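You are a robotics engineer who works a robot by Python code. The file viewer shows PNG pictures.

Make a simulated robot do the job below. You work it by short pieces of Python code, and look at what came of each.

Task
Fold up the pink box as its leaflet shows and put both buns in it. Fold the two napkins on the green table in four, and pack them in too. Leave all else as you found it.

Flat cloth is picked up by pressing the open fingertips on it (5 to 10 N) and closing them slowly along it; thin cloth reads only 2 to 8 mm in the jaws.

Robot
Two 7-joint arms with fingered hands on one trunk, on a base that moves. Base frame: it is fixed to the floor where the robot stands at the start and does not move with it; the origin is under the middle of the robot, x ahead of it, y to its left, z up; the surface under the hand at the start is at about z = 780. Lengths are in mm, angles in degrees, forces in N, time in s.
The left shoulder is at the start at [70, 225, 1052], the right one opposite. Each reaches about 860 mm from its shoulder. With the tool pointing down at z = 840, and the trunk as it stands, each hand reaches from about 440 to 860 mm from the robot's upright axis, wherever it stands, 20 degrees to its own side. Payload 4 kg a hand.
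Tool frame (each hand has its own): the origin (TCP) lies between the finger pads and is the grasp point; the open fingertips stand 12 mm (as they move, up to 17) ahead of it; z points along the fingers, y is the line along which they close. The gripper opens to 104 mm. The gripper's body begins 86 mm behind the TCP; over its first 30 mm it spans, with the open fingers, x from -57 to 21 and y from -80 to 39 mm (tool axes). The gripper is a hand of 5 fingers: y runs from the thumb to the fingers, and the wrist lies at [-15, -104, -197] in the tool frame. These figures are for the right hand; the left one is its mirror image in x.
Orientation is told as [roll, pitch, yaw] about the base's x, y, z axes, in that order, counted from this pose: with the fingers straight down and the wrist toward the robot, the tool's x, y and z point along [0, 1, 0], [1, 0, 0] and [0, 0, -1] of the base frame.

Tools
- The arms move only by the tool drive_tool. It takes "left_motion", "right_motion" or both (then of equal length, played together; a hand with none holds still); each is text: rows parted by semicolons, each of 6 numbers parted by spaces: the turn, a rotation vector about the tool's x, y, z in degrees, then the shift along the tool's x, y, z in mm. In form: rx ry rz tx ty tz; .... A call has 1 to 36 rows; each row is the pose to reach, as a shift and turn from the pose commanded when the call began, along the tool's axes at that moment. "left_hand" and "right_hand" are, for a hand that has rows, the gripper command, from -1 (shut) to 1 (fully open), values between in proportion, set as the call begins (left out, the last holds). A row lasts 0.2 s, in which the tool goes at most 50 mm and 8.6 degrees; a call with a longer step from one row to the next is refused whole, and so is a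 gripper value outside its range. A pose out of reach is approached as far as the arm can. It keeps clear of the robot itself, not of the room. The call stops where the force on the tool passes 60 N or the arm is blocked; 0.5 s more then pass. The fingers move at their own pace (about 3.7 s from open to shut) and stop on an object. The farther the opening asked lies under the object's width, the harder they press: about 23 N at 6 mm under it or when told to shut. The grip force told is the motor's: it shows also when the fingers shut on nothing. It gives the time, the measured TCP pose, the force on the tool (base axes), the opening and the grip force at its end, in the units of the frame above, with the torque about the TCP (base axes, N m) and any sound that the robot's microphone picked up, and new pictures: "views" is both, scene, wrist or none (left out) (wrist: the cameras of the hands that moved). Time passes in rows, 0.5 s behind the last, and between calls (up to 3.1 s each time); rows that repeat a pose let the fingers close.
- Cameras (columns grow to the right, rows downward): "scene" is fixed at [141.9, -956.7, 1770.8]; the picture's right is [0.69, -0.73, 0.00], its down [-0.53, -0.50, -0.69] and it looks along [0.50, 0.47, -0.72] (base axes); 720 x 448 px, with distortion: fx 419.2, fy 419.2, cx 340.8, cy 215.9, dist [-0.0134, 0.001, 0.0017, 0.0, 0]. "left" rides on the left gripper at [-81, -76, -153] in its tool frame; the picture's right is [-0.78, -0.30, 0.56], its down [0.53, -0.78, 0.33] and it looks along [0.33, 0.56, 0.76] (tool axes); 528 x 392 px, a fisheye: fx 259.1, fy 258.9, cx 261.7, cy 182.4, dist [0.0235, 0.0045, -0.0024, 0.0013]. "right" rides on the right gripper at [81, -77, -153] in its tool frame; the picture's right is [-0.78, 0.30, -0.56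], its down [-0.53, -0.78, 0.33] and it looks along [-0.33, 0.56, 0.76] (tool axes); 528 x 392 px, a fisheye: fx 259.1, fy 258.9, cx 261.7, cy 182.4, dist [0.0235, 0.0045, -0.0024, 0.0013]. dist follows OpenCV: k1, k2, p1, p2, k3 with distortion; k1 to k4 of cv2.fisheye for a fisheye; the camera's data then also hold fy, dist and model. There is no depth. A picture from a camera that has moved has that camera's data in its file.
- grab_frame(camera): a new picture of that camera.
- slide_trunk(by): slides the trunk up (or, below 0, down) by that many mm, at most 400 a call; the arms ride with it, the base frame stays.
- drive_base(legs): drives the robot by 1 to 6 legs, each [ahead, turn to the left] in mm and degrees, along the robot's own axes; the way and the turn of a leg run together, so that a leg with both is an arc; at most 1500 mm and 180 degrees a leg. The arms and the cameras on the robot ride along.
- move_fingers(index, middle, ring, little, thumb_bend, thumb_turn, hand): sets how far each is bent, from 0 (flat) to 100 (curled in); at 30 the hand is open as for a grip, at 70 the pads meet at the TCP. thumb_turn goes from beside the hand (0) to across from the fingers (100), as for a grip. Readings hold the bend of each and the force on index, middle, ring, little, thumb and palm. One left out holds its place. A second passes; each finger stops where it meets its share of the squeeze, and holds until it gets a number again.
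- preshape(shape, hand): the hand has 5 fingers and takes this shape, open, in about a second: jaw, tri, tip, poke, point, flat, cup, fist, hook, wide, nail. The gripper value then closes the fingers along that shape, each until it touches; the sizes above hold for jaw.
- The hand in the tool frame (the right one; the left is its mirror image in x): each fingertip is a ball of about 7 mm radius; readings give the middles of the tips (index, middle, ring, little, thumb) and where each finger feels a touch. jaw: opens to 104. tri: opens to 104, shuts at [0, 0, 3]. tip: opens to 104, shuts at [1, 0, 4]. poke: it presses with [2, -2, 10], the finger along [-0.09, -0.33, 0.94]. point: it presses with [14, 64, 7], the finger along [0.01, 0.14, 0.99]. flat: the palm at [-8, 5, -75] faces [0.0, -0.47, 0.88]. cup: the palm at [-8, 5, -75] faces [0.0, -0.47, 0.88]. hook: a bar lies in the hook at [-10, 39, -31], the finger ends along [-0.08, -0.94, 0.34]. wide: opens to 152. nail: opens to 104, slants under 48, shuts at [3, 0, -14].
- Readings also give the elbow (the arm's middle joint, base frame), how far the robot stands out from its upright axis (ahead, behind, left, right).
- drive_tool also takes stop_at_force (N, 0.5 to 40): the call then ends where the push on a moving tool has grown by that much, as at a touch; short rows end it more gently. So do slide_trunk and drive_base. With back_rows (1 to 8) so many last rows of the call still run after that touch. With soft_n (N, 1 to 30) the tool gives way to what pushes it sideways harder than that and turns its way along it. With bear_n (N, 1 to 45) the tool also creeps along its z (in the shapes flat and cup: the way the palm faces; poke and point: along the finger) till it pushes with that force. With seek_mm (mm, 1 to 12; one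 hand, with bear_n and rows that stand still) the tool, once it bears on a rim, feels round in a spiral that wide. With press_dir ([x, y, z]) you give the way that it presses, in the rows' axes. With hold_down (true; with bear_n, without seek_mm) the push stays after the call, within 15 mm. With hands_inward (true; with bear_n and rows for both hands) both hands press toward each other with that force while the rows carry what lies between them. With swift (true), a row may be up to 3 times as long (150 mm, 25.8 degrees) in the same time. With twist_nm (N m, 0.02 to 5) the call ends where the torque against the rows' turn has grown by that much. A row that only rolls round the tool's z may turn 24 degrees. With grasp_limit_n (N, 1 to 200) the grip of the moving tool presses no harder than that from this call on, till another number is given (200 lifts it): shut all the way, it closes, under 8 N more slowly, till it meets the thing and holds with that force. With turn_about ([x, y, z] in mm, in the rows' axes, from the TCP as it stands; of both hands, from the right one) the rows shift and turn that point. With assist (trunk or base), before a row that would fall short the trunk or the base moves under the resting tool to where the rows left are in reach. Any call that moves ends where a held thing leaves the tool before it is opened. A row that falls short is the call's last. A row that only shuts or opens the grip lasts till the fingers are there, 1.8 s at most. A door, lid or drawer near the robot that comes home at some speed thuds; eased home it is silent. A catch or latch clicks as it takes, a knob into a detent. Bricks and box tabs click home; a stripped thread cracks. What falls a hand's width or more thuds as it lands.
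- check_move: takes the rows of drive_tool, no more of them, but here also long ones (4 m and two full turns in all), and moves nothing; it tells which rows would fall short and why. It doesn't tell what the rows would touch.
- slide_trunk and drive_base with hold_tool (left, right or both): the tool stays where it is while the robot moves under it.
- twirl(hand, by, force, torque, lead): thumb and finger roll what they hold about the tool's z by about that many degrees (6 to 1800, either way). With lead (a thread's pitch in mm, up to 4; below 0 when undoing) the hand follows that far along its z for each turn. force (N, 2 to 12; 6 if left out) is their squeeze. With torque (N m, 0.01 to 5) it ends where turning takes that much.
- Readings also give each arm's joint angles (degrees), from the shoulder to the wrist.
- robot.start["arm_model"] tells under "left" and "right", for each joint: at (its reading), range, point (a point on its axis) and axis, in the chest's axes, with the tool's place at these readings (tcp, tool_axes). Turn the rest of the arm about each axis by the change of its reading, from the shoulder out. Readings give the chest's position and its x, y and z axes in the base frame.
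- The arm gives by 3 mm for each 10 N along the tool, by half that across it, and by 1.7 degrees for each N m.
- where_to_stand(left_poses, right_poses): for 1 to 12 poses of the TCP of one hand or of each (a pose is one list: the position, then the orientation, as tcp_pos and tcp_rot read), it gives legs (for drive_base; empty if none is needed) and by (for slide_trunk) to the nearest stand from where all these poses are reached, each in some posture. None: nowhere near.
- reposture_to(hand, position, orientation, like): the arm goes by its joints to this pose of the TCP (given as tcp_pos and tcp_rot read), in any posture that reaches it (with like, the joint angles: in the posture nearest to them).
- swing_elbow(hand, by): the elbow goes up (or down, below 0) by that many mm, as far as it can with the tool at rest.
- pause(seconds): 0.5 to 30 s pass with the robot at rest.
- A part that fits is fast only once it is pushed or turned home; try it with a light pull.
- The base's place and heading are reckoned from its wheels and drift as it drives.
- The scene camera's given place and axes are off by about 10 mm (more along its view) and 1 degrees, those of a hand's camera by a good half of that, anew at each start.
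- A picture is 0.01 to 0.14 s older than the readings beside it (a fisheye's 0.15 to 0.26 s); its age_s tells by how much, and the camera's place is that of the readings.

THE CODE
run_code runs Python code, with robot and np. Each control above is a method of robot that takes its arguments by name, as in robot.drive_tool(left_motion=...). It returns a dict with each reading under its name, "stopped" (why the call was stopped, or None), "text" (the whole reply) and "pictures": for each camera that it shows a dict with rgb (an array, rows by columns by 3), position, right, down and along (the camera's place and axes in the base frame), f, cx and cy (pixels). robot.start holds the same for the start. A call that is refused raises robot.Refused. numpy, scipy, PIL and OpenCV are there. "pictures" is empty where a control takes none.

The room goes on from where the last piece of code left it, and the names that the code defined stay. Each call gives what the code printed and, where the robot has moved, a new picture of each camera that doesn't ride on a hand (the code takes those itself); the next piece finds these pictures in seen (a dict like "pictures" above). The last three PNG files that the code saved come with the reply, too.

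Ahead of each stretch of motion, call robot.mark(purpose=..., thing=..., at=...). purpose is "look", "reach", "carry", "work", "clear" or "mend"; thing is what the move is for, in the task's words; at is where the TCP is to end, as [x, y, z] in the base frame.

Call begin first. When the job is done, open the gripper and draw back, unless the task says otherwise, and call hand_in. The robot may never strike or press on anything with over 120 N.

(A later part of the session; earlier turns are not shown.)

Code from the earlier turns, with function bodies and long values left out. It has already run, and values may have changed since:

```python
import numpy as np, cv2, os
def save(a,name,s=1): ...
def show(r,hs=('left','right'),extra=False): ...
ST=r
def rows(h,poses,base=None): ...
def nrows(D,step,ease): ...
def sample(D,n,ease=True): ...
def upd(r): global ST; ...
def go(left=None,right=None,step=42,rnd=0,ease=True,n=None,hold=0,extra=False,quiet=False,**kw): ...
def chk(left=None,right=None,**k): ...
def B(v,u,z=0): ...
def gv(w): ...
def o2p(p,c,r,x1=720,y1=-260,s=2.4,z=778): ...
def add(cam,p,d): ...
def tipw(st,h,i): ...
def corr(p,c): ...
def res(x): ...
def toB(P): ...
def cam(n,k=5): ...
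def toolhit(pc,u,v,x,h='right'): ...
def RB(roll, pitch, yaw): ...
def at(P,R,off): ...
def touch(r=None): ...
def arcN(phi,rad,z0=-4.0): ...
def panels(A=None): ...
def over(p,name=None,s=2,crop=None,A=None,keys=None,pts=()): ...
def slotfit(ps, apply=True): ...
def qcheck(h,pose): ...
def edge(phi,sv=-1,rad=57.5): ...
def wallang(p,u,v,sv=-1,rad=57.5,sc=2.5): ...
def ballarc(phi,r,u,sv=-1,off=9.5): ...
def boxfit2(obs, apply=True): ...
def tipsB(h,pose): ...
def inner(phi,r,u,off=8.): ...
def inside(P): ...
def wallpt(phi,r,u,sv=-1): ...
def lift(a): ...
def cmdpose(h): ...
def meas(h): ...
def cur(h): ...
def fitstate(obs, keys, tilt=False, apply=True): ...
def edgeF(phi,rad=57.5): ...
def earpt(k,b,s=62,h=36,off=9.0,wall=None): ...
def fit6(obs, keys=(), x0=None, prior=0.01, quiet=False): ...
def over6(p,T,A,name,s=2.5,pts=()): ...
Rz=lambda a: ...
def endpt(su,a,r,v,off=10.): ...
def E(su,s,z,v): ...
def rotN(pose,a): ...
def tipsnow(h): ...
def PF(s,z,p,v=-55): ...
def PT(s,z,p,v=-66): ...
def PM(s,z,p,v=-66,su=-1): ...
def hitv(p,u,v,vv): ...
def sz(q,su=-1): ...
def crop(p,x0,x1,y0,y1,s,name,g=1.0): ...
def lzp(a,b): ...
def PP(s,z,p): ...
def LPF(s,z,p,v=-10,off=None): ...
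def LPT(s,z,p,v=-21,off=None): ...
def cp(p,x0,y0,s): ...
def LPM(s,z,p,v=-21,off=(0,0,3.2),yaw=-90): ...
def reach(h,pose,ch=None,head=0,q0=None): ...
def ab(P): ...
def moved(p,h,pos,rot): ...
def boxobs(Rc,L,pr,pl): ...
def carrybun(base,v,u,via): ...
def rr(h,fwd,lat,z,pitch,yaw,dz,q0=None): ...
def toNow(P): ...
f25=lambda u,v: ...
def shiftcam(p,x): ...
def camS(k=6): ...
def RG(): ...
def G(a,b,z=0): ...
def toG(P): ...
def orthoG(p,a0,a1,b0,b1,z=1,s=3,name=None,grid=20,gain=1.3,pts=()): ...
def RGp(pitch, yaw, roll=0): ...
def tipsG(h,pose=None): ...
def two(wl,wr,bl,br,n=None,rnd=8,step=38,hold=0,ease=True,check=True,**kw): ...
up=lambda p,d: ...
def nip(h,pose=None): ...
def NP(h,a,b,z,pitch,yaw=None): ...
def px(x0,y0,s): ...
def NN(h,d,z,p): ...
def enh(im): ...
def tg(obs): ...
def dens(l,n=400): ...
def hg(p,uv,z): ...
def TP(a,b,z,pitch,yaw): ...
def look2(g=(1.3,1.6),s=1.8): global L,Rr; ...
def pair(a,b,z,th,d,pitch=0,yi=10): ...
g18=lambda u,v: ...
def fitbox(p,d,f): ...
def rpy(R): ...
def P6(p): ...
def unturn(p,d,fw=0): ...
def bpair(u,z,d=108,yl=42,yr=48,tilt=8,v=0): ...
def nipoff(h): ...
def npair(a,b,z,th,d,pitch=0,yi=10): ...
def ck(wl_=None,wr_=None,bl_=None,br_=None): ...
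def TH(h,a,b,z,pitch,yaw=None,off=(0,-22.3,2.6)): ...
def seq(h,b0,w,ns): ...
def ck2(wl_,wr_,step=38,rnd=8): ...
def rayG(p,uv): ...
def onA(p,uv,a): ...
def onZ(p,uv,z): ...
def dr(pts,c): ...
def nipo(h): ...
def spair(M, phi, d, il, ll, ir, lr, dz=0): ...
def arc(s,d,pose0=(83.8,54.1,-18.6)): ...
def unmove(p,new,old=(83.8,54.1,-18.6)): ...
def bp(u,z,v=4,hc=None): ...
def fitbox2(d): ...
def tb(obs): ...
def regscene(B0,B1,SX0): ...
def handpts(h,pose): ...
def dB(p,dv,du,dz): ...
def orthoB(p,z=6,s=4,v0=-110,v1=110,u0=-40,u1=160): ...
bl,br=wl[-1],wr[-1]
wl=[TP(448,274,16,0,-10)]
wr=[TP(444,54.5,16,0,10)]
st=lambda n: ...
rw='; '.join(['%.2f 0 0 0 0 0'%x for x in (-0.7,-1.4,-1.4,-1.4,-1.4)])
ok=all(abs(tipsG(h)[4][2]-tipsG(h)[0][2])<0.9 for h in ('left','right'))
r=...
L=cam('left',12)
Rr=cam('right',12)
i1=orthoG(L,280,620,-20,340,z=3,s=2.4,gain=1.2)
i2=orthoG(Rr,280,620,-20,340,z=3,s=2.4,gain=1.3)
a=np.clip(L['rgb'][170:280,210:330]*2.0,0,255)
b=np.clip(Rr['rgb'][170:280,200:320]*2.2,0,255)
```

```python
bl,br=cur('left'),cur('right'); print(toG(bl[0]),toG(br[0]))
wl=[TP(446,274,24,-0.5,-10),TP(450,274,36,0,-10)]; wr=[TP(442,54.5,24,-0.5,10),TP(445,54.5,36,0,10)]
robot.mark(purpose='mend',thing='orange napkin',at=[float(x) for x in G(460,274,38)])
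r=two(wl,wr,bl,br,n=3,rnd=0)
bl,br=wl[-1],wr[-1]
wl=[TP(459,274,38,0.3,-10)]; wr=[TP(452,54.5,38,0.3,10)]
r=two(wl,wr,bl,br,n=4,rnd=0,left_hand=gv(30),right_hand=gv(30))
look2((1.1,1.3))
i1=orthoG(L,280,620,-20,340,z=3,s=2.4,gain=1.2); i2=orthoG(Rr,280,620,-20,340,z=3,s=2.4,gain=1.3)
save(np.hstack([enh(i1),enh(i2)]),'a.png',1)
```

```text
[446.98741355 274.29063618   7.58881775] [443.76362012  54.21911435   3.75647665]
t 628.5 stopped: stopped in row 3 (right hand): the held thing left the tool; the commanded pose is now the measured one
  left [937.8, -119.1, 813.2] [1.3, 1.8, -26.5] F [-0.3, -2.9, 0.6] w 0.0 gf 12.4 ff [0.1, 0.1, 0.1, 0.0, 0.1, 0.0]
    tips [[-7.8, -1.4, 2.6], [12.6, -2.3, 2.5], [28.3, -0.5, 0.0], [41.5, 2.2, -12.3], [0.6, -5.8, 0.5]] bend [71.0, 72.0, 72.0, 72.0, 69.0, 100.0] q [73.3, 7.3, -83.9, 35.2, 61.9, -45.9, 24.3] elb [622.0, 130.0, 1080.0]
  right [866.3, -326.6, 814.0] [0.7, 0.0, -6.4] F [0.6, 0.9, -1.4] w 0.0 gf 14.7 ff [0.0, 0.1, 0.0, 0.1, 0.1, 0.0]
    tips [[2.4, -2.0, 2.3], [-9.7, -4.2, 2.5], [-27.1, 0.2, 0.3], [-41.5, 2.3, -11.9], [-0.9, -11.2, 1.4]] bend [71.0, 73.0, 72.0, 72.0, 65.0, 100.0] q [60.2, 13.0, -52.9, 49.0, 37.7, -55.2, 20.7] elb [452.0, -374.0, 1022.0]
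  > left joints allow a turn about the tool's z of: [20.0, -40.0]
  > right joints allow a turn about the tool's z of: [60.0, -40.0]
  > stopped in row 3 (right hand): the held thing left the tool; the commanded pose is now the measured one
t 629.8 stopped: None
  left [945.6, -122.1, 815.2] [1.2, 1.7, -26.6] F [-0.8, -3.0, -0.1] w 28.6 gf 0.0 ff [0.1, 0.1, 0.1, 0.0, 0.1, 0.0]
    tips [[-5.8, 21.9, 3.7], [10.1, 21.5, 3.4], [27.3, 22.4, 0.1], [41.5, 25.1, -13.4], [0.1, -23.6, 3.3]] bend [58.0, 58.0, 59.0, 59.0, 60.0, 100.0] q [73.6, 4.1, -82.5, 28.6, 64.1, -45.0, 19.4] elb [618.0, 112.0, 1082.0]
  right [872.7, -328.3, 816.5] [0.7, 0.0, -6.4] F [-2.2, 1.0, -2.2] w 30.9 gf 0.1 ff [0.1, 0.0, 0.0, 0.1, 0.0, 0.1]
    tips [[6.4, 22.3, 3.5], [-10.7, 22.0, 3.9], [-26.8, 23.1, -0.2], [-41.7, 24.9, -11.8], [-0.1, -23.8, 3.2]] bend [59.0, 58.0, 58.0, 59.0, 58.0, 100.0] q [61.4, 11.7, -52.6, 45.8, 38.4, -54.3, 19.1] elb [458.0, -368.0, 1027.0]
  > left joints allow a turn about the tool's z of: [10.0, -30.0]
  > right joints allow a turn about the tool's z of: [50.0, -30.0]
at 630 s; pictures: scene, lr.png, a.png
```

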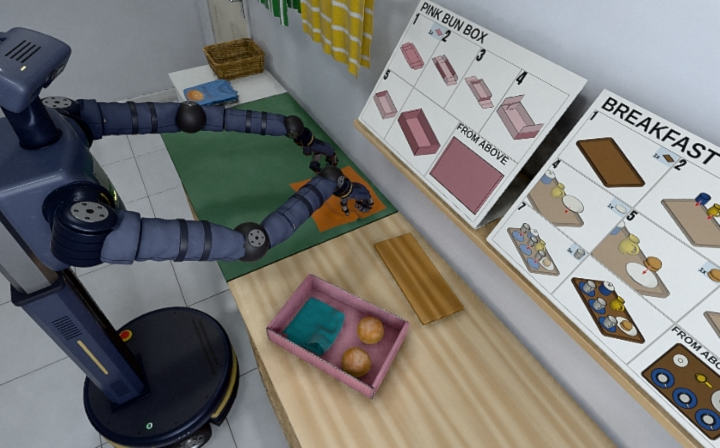

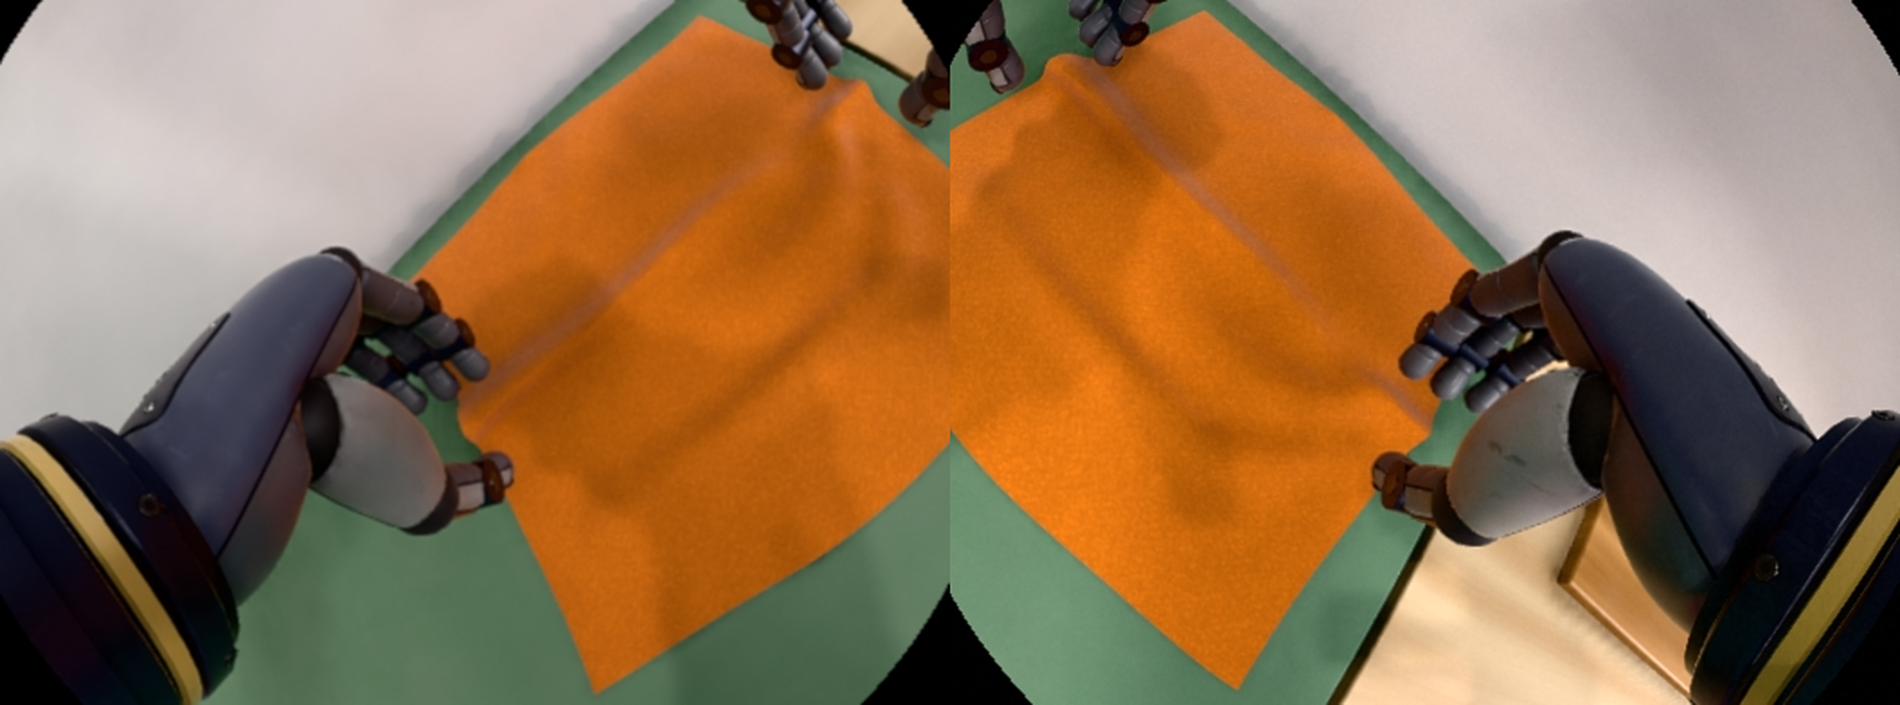

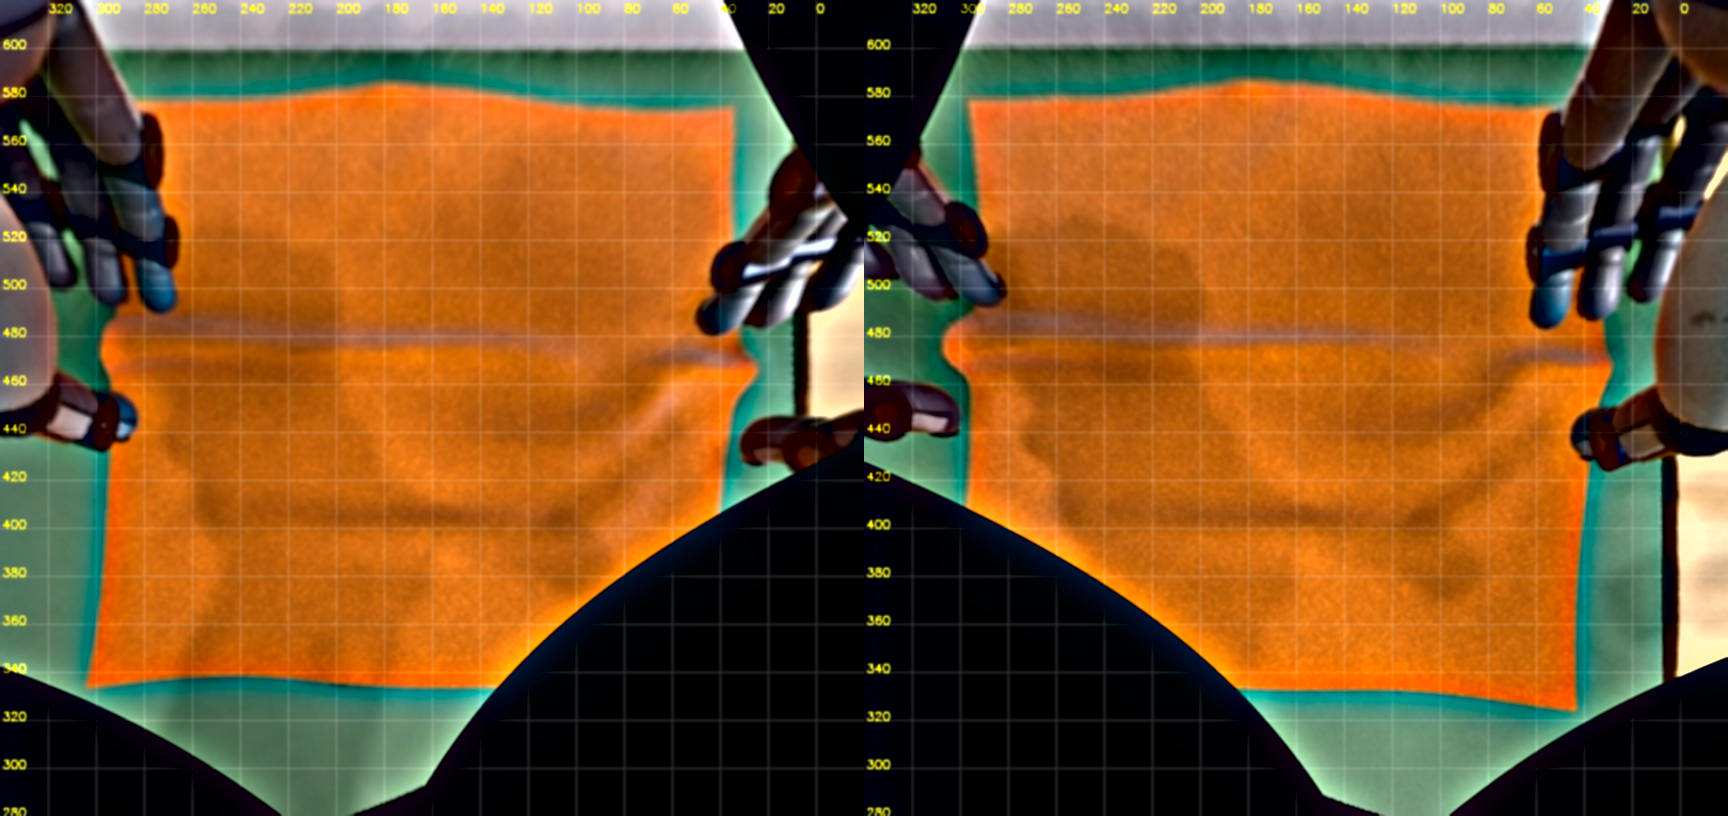

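```python
bl,br=meas('left'),meas('right'); F0={h:np.array(ST[h+'_wrist_force']) for h in ('left','right')}
wl=[TP(460,274,27,0.4,-10),TP(459,274,11.8,0.4,-10)]; wr=[TP(453,54.5,27,0.4,10),TP(452,54.5,12.3,0.4,10)]
robot.mark(purpose='reach',thing='orange napkin',at=[float(x) for x in wl[-1][0]])
r=two(wl,wr,bl,br,n=5,rnd=0)
for h in ('left','right'): print(toG(meas(h)[0]).round(1),tipsG(h).tolist())
look2((1.1,1.3))
a=np.clip(L['rgb'][0:100,400:528]*1.8,0,255); b=np.clip(Rr['rgb'][0:100,0:128]*2.0,0,255); save(np.hstack([a,b]),'b.png',7)
```

```text
t 631.0 stopped: None
  left [946.3, -120.7, 792.7] [-0.1, 0.7, -27.5] F [-0.5, -1.8, 2.4] w 28.6 gf 0.0 ff [0.1, 0.0, 0.0, 0.1, 0.0, 0.0]
    tips [[-5.8, 21.9, 3.7], [10.1, 21.5, 3.4], [27.3, 22.4, 0.1], [41.5, 25.1, -13.4], [0.1, -23.6, 3.3]] bend [59.0, 59.0, 59.0, 59.0, 60.0, 100.0] q [71.2, 2.8, -80.5, 24.3, 65.8, -40.8, 14.6] elb [613.0, 106.0, 1069.0]
  right [873.2, -328.1, 793.0] [0.1, 0.4, -7.2] F [0.7, 1.1, 3.9] w 31.3 gf 0.1 ff [0.2, 0.0, 0.0, 0.0, 0.0, 0.1]
    tips [[6.4, 22.3, 3.5], [-10.7, 22.0, 3.9], [-26.8, 23.1, -0.2], [-41.7, 24.9, -11.8], [-0.1, -23.8, 3.2]] bend [59.0, 59.0, 58.0, 59.0, 57.0, 100.0] q [60.7, 9.6, -53.0, 41.1, 37.2, -51.4, 19.0] elb [461.0, -356.0, 1023.0]
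  > left joints allow a turn about the tool's z of: [0.0, -30.0]
  > right joints allow a turn about the tool's z of: [50.0, -30.0]
[459.5 274.1  13.7] [[480.0, 264.6, 9.7], [482.4, 280.3, 10.0], [486.3, 297.1, 13.3], [491.6, 310.6, 26.7], [436.2, 278.3, 10.7]]
[452.1  54.4  14. ] [[472.9, 64.6, 10.4], [475.6, 47.8, 9.9], [479.6, 32.1, 14.0], [484.1, 17.8, 25.6], [428.7, 50.0, 11.0]]
at 631 s; pictures: scene, lr.png, b.png
```

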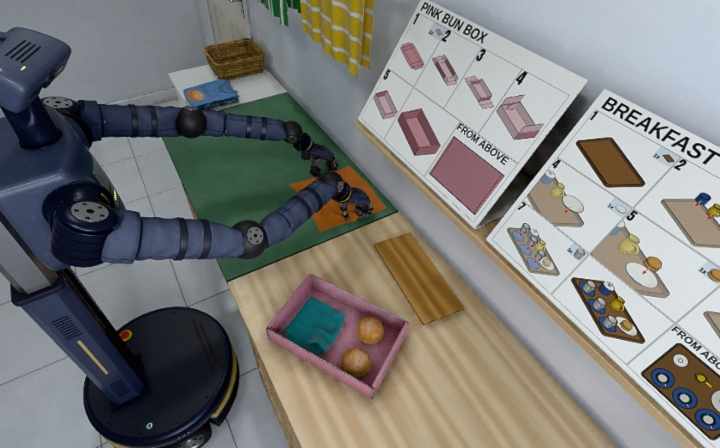

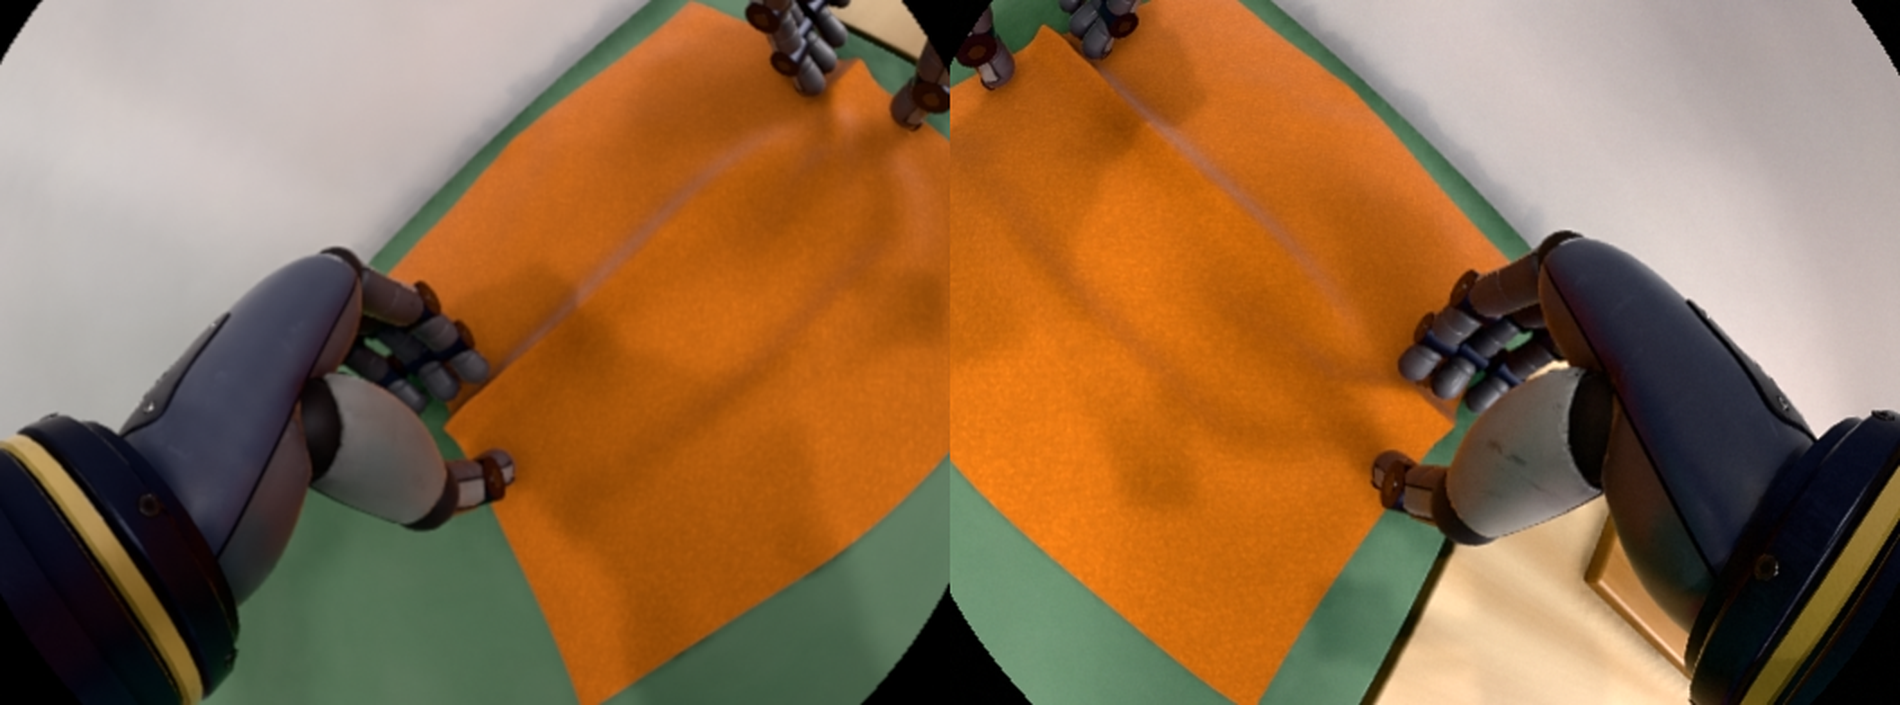

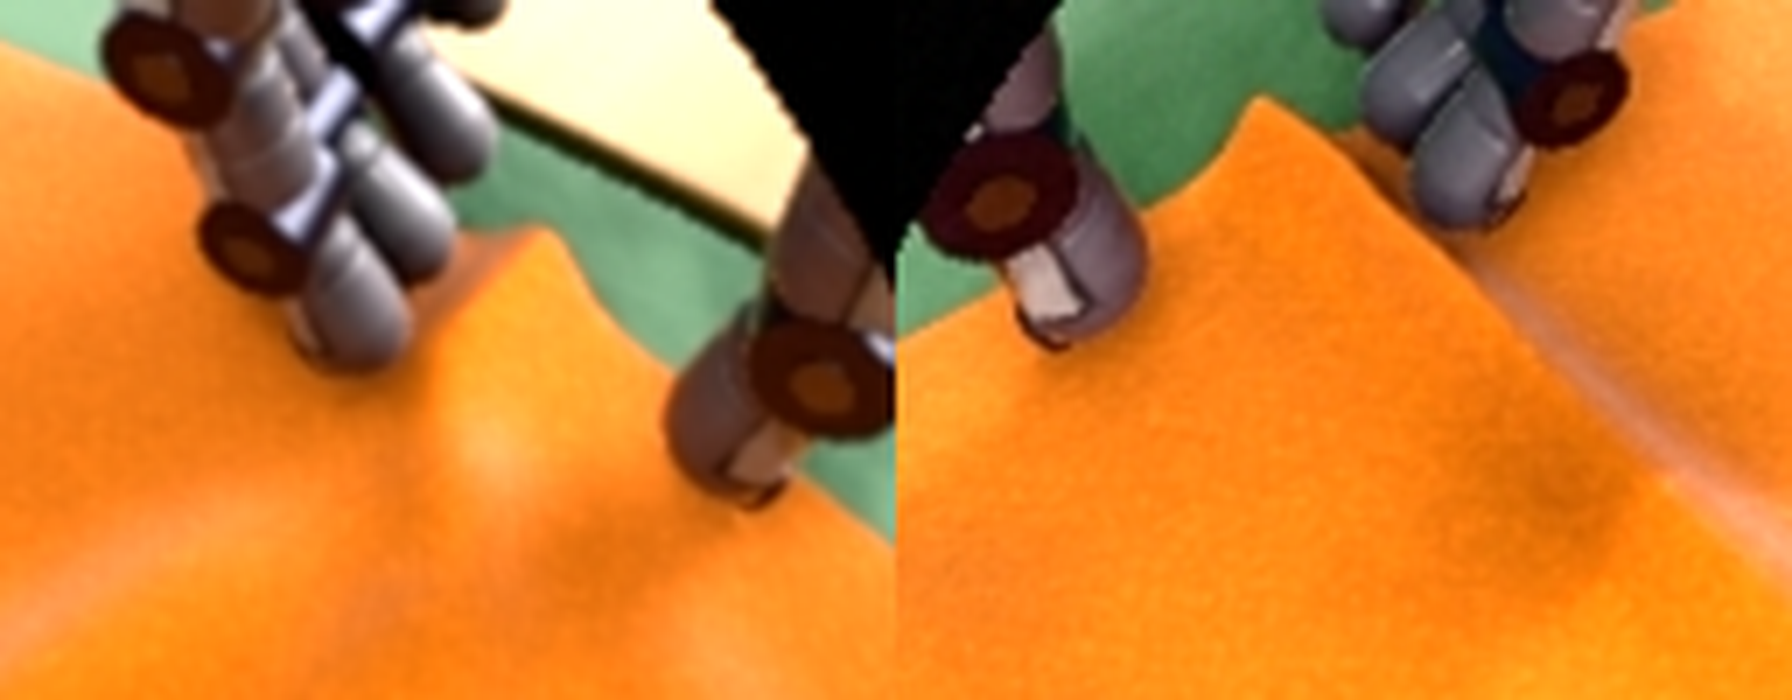

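```python
bl,br=wl[-1],wr[-1]
wl=[up(bl,-0.8)]*6; wr=[up(br,-0.2)]*6
robot.mark(purpose='work',thing='orange napkin',at=[float(x) for x in wl[-1][0]])
r=upd(robot.drive_tool(left_motion=rows('left',wl,base=bl),right_motion=rows('right',wr,base=br),left_hand=-1,right_hand=-1,grasp_limit_n=15)); show(r,extra=True)
for h in ('left','right'): print(toG(meas(h)[0]).round(1),tipsG(h).tolist())
look2((1.1,1.3))
a=np.clip(L['rgb'][0:100,400:528]*1.8,0,255); b=np.clip(Rr['rgb'][0:100,0:128]*2.0,0,255); save(np.hstack([a,b]),'b.png',7)
i1=orthoG(L,280,620,-20,340,z=3,s=2.4,gain=1.2); i2=orthoG(Rr,280,620,-20,340,z=3,s=2.4,gain=1.3)
save(np.hstack([enh(i1),enh(i2)]),'a.png',1)
```

```text
t 634.3 stopped: None
  left [945.4, -121.0, 792.9] [0.0, 0.6, -27.5] F [2.9, -3.9, 4.4] w 1.4 gf 14.8 ff [0.0, 0.0, 0.0, 0.0, 0.0, 0.0]
    tips [[-5.7, 14.2, 3.3], [11.6, 6.2, 4.1], [28.7, 5.5, 0.3], [41.4, 8.2, -12.1], [-2.1, -1.4, 2.8]] bend [67.0, 70.0, 70.0, 70.0, 70.0, 100.0] q [71.1, 2.7, -80.4, 23.9, 65.8, -40.6, 14.4] elb [612.0, 105.0, 1069.0]
  right [872.2, -328.3, 795.2] [-0.1, 0.4, -7.3] F [-1.1, 1.3, 6.2] w 0.0 gf 14.8 ff [0.0, 0.0, 0.0, 0.0, 0.1, 0.1]
    tips [[3.6, -3.8, 1.8], [-11.0, 2.7, 6.6], [-27.1, 0.2, 1.2], [-41.4, 1.9, -12.5], [-4.6, -2.3, 1.8]] bend [72.0, 70.0, 72.0, 72.0, 70.0, 100.0] q [60.9, 9.6, -53.0, 41.2, 37.1, -51.7, 19.1] elb [461.0, -356.0, 1024.0]
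  > left joints allow a turn about the tool's z of: [0.0, -30.0]
  > right joints allow a turn about the tool's z of: [40.0, -30.0]
[458.7 273.6  13.9] [[471.7, 265.5, 10.5], [466.8, 283.9, 9.7], [469.1, 300.9, 13.5], [474.1, 312.9, 25.9], [457.0, 271.8, 11.1]]
[451.2  53.9  16.2] [[446.8, 56.7, 14.4], [455.7, 43.5, 9.6], [456.2, 27.2, 15.0], [460.5, 13.5, 28.8], [449.7, 48.9, 14.4]]
at 634 s; pictures: scene, lr.png, b.png, a.png
```

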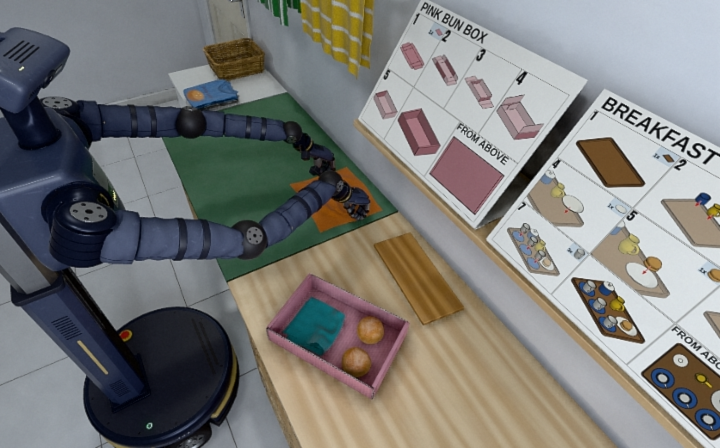

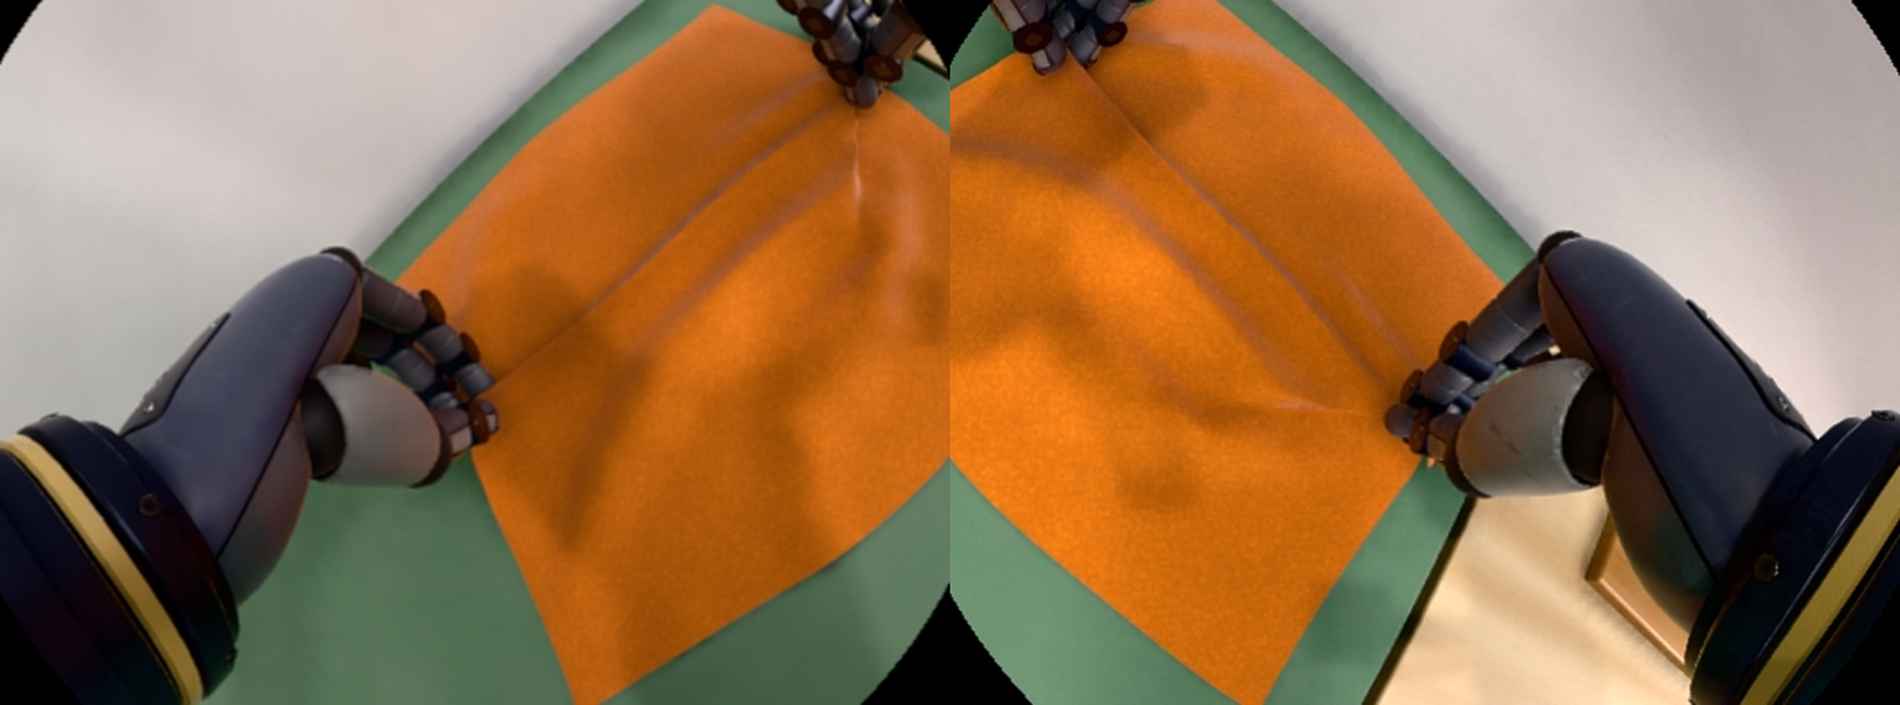

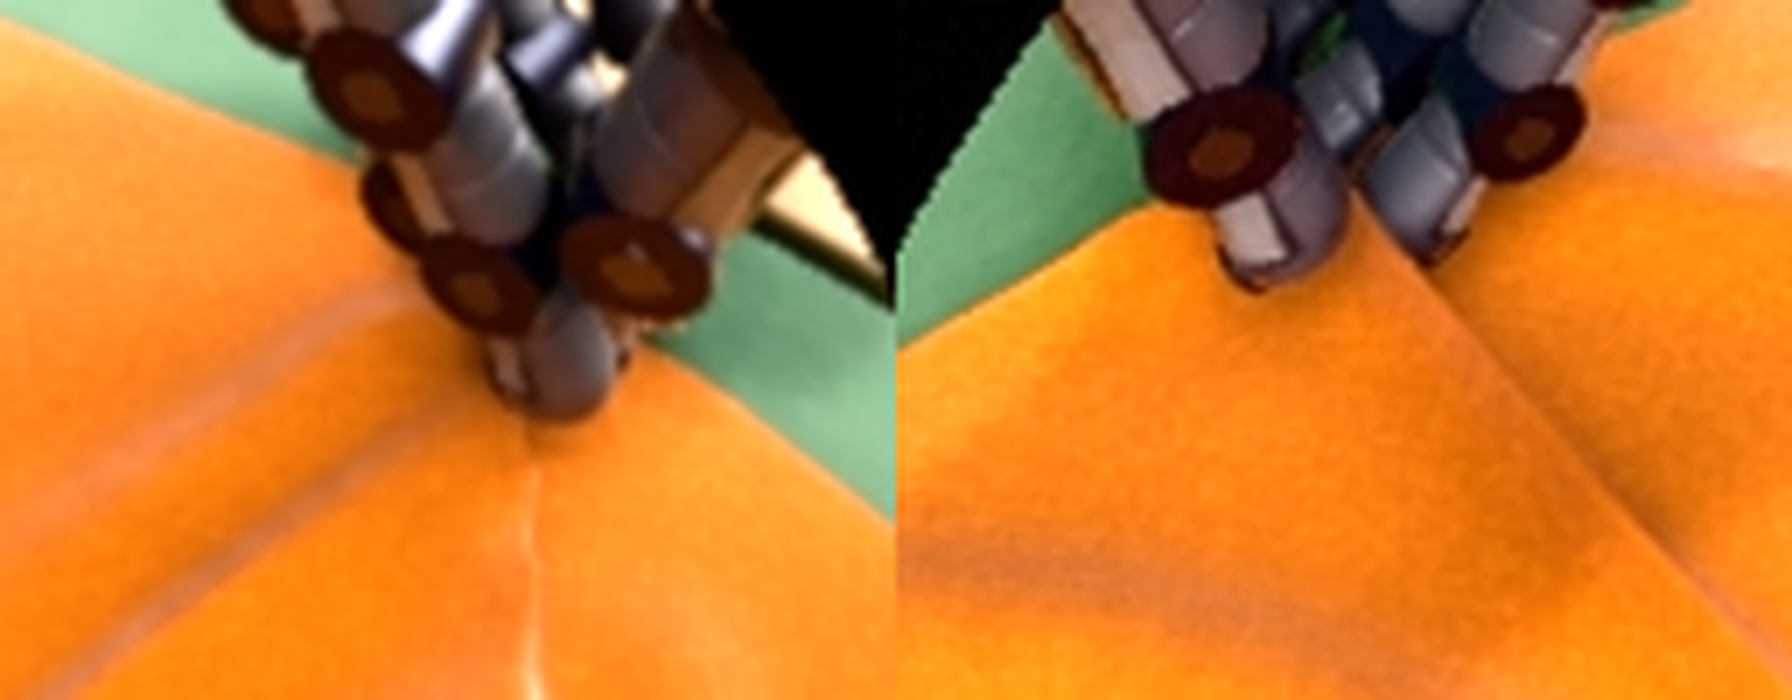

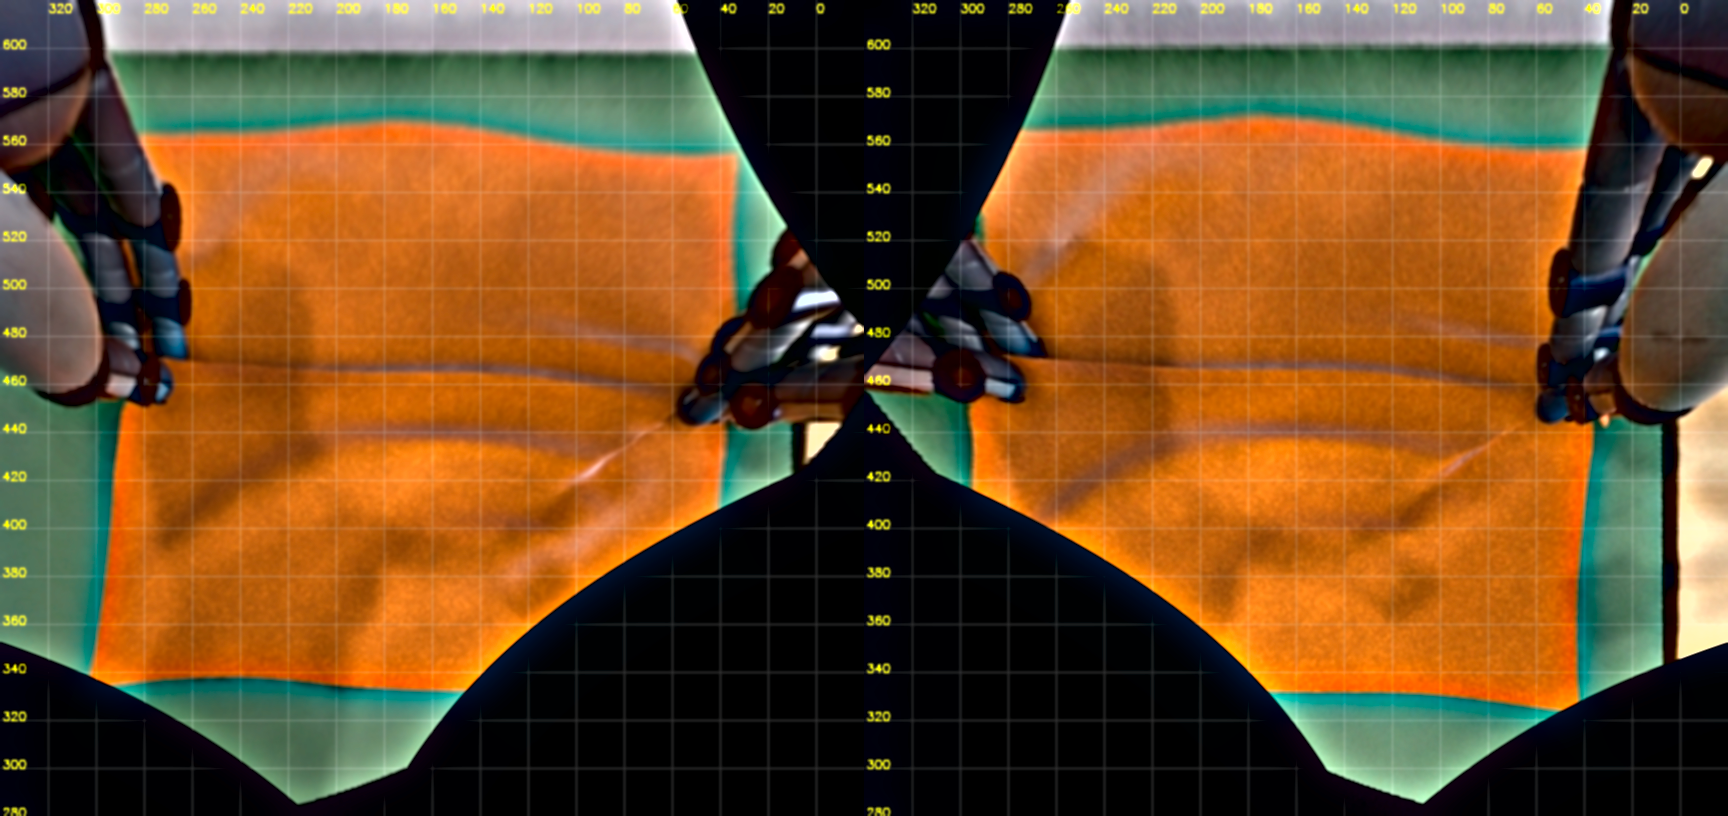

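```python
bl,br=wl[-1],wr[-1]
wl=[TP(458.5,274,18,0.2,-10),TP(458,274,22,0,-10),TP(456,274,24,-0.5,-10),TP(453.5,274,24,-1,-10),TP(451.5,274,23,-1.2,-10),TP(451,274,22,-1.2,-10)]
wr=[TP(451.5,54.5,19,0.2,10),TP(450.5,54,23,0,10),TP(448,53.5,25,-0.5,10),TP(445,53,25,-1,10),TP(442.5,53,24,-1.2,10),TP(442,53,23,-1.2,10)]
robot.mark(purpose='mend',thing='orange napkin',at=[float(x) for x in wl[-1][0]])
r=upd(robot.drive_tool(left_motion=rows('left',wl,base=bl),right_motion=rows('right',wr,base=br),left_hand=gv(32),right_hand=gv(28))); show(r,extra=True)
for h in ('left','right'): print(toG(meas(h)[0]).round(1),tipsG(h).tolist())
def lookO():
    look2((1.1,1.3))
    a=np.clip(L['rgb'][0:100,400:528]*1.8,0,255); b=np.clip(Rr['rgb'][0:100,0:128]*2.0,0,255); save(np.hstack([a,b]),'b.png',7)
    i1=orthoG(L,280,620,-20,340,z=3,s=2.4,gain=1.2); i2=orthoG(Rr,280,620,-20,340,z=3,s=2.4,gain=1.3)
    save(np.hstack([enh(i1),enh(i2)]),'a.png',1)
lookO()
```

```text
t 636.1 stopped: None
  left [938.5, -117.5, 800.9] [0.2, -0.7, -27.5] F [0.8, -3.3, 2.5] w 32.0 gf 0.1 ff [0.0, 0.0, 0.1, 0.1, 0.0, 0.1]
    tips [[-6.1, 22.7, 4.2], [11.1, 23.3, 3.8], [28.4, 23.2, 0.5], [43.2, 24.6, -11.7], [-0.4, -23.6, 1.9]] bend [58.0, 58.0, 58.0, 58.0, 58.0, 100.0] q [71.1, 9.0, -82.9, 37.3, 59.8, -42.2, 24.9] elb [620.0, 141.0, 1068.0]
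  right [863.0, -326.2, 801.5] [0.1, -0.7, -7.3] F [0.5, 0.8, 1.7] w 25.2 gf 0.1 ff [0.0, 0.0, 0.0, 0.0, 0.0, 0.0]
    tips [[6.9, 20.7, 3.8], [-11.2, 20.4, 4.1], [-27.1, 21.7, 0.0], [-41.9, 22.7, -13.0], [-0.6, -21.6, 3.5]] bend [59.0, 59.0, 59.0, 60.0, 61.0, 100.0] q [58.5, 13.0, -53.0, 49.8, 35.0, -54.0, 23.0] elb [448.0, -373.0, 1013.0]
  > left joints allow a turn about the tool's z of: [10.0, -40.0]
  > right joints allow a turn about the tool's z of: [60.0, -40.0]
[451.1 274.9  21.9] [[472.4, 264.9, 18.0], [476.0, 281.7, 18.4], [478.9, 298.8, 21.8], [482.7, 313.1, 34.1], [427.8, 278.6, 19.7]]
[441.8  53.1  22.5] [[461.0, 63.6, 19.0], [463.9, 45.7, 18.6], [467.9, 30.3, 22.7], [471.4, 15.8, 35.7], [420.7, 48.7, 18.7]]
at 636 s; pictures: scene, lr.png, b.png, a.png
```

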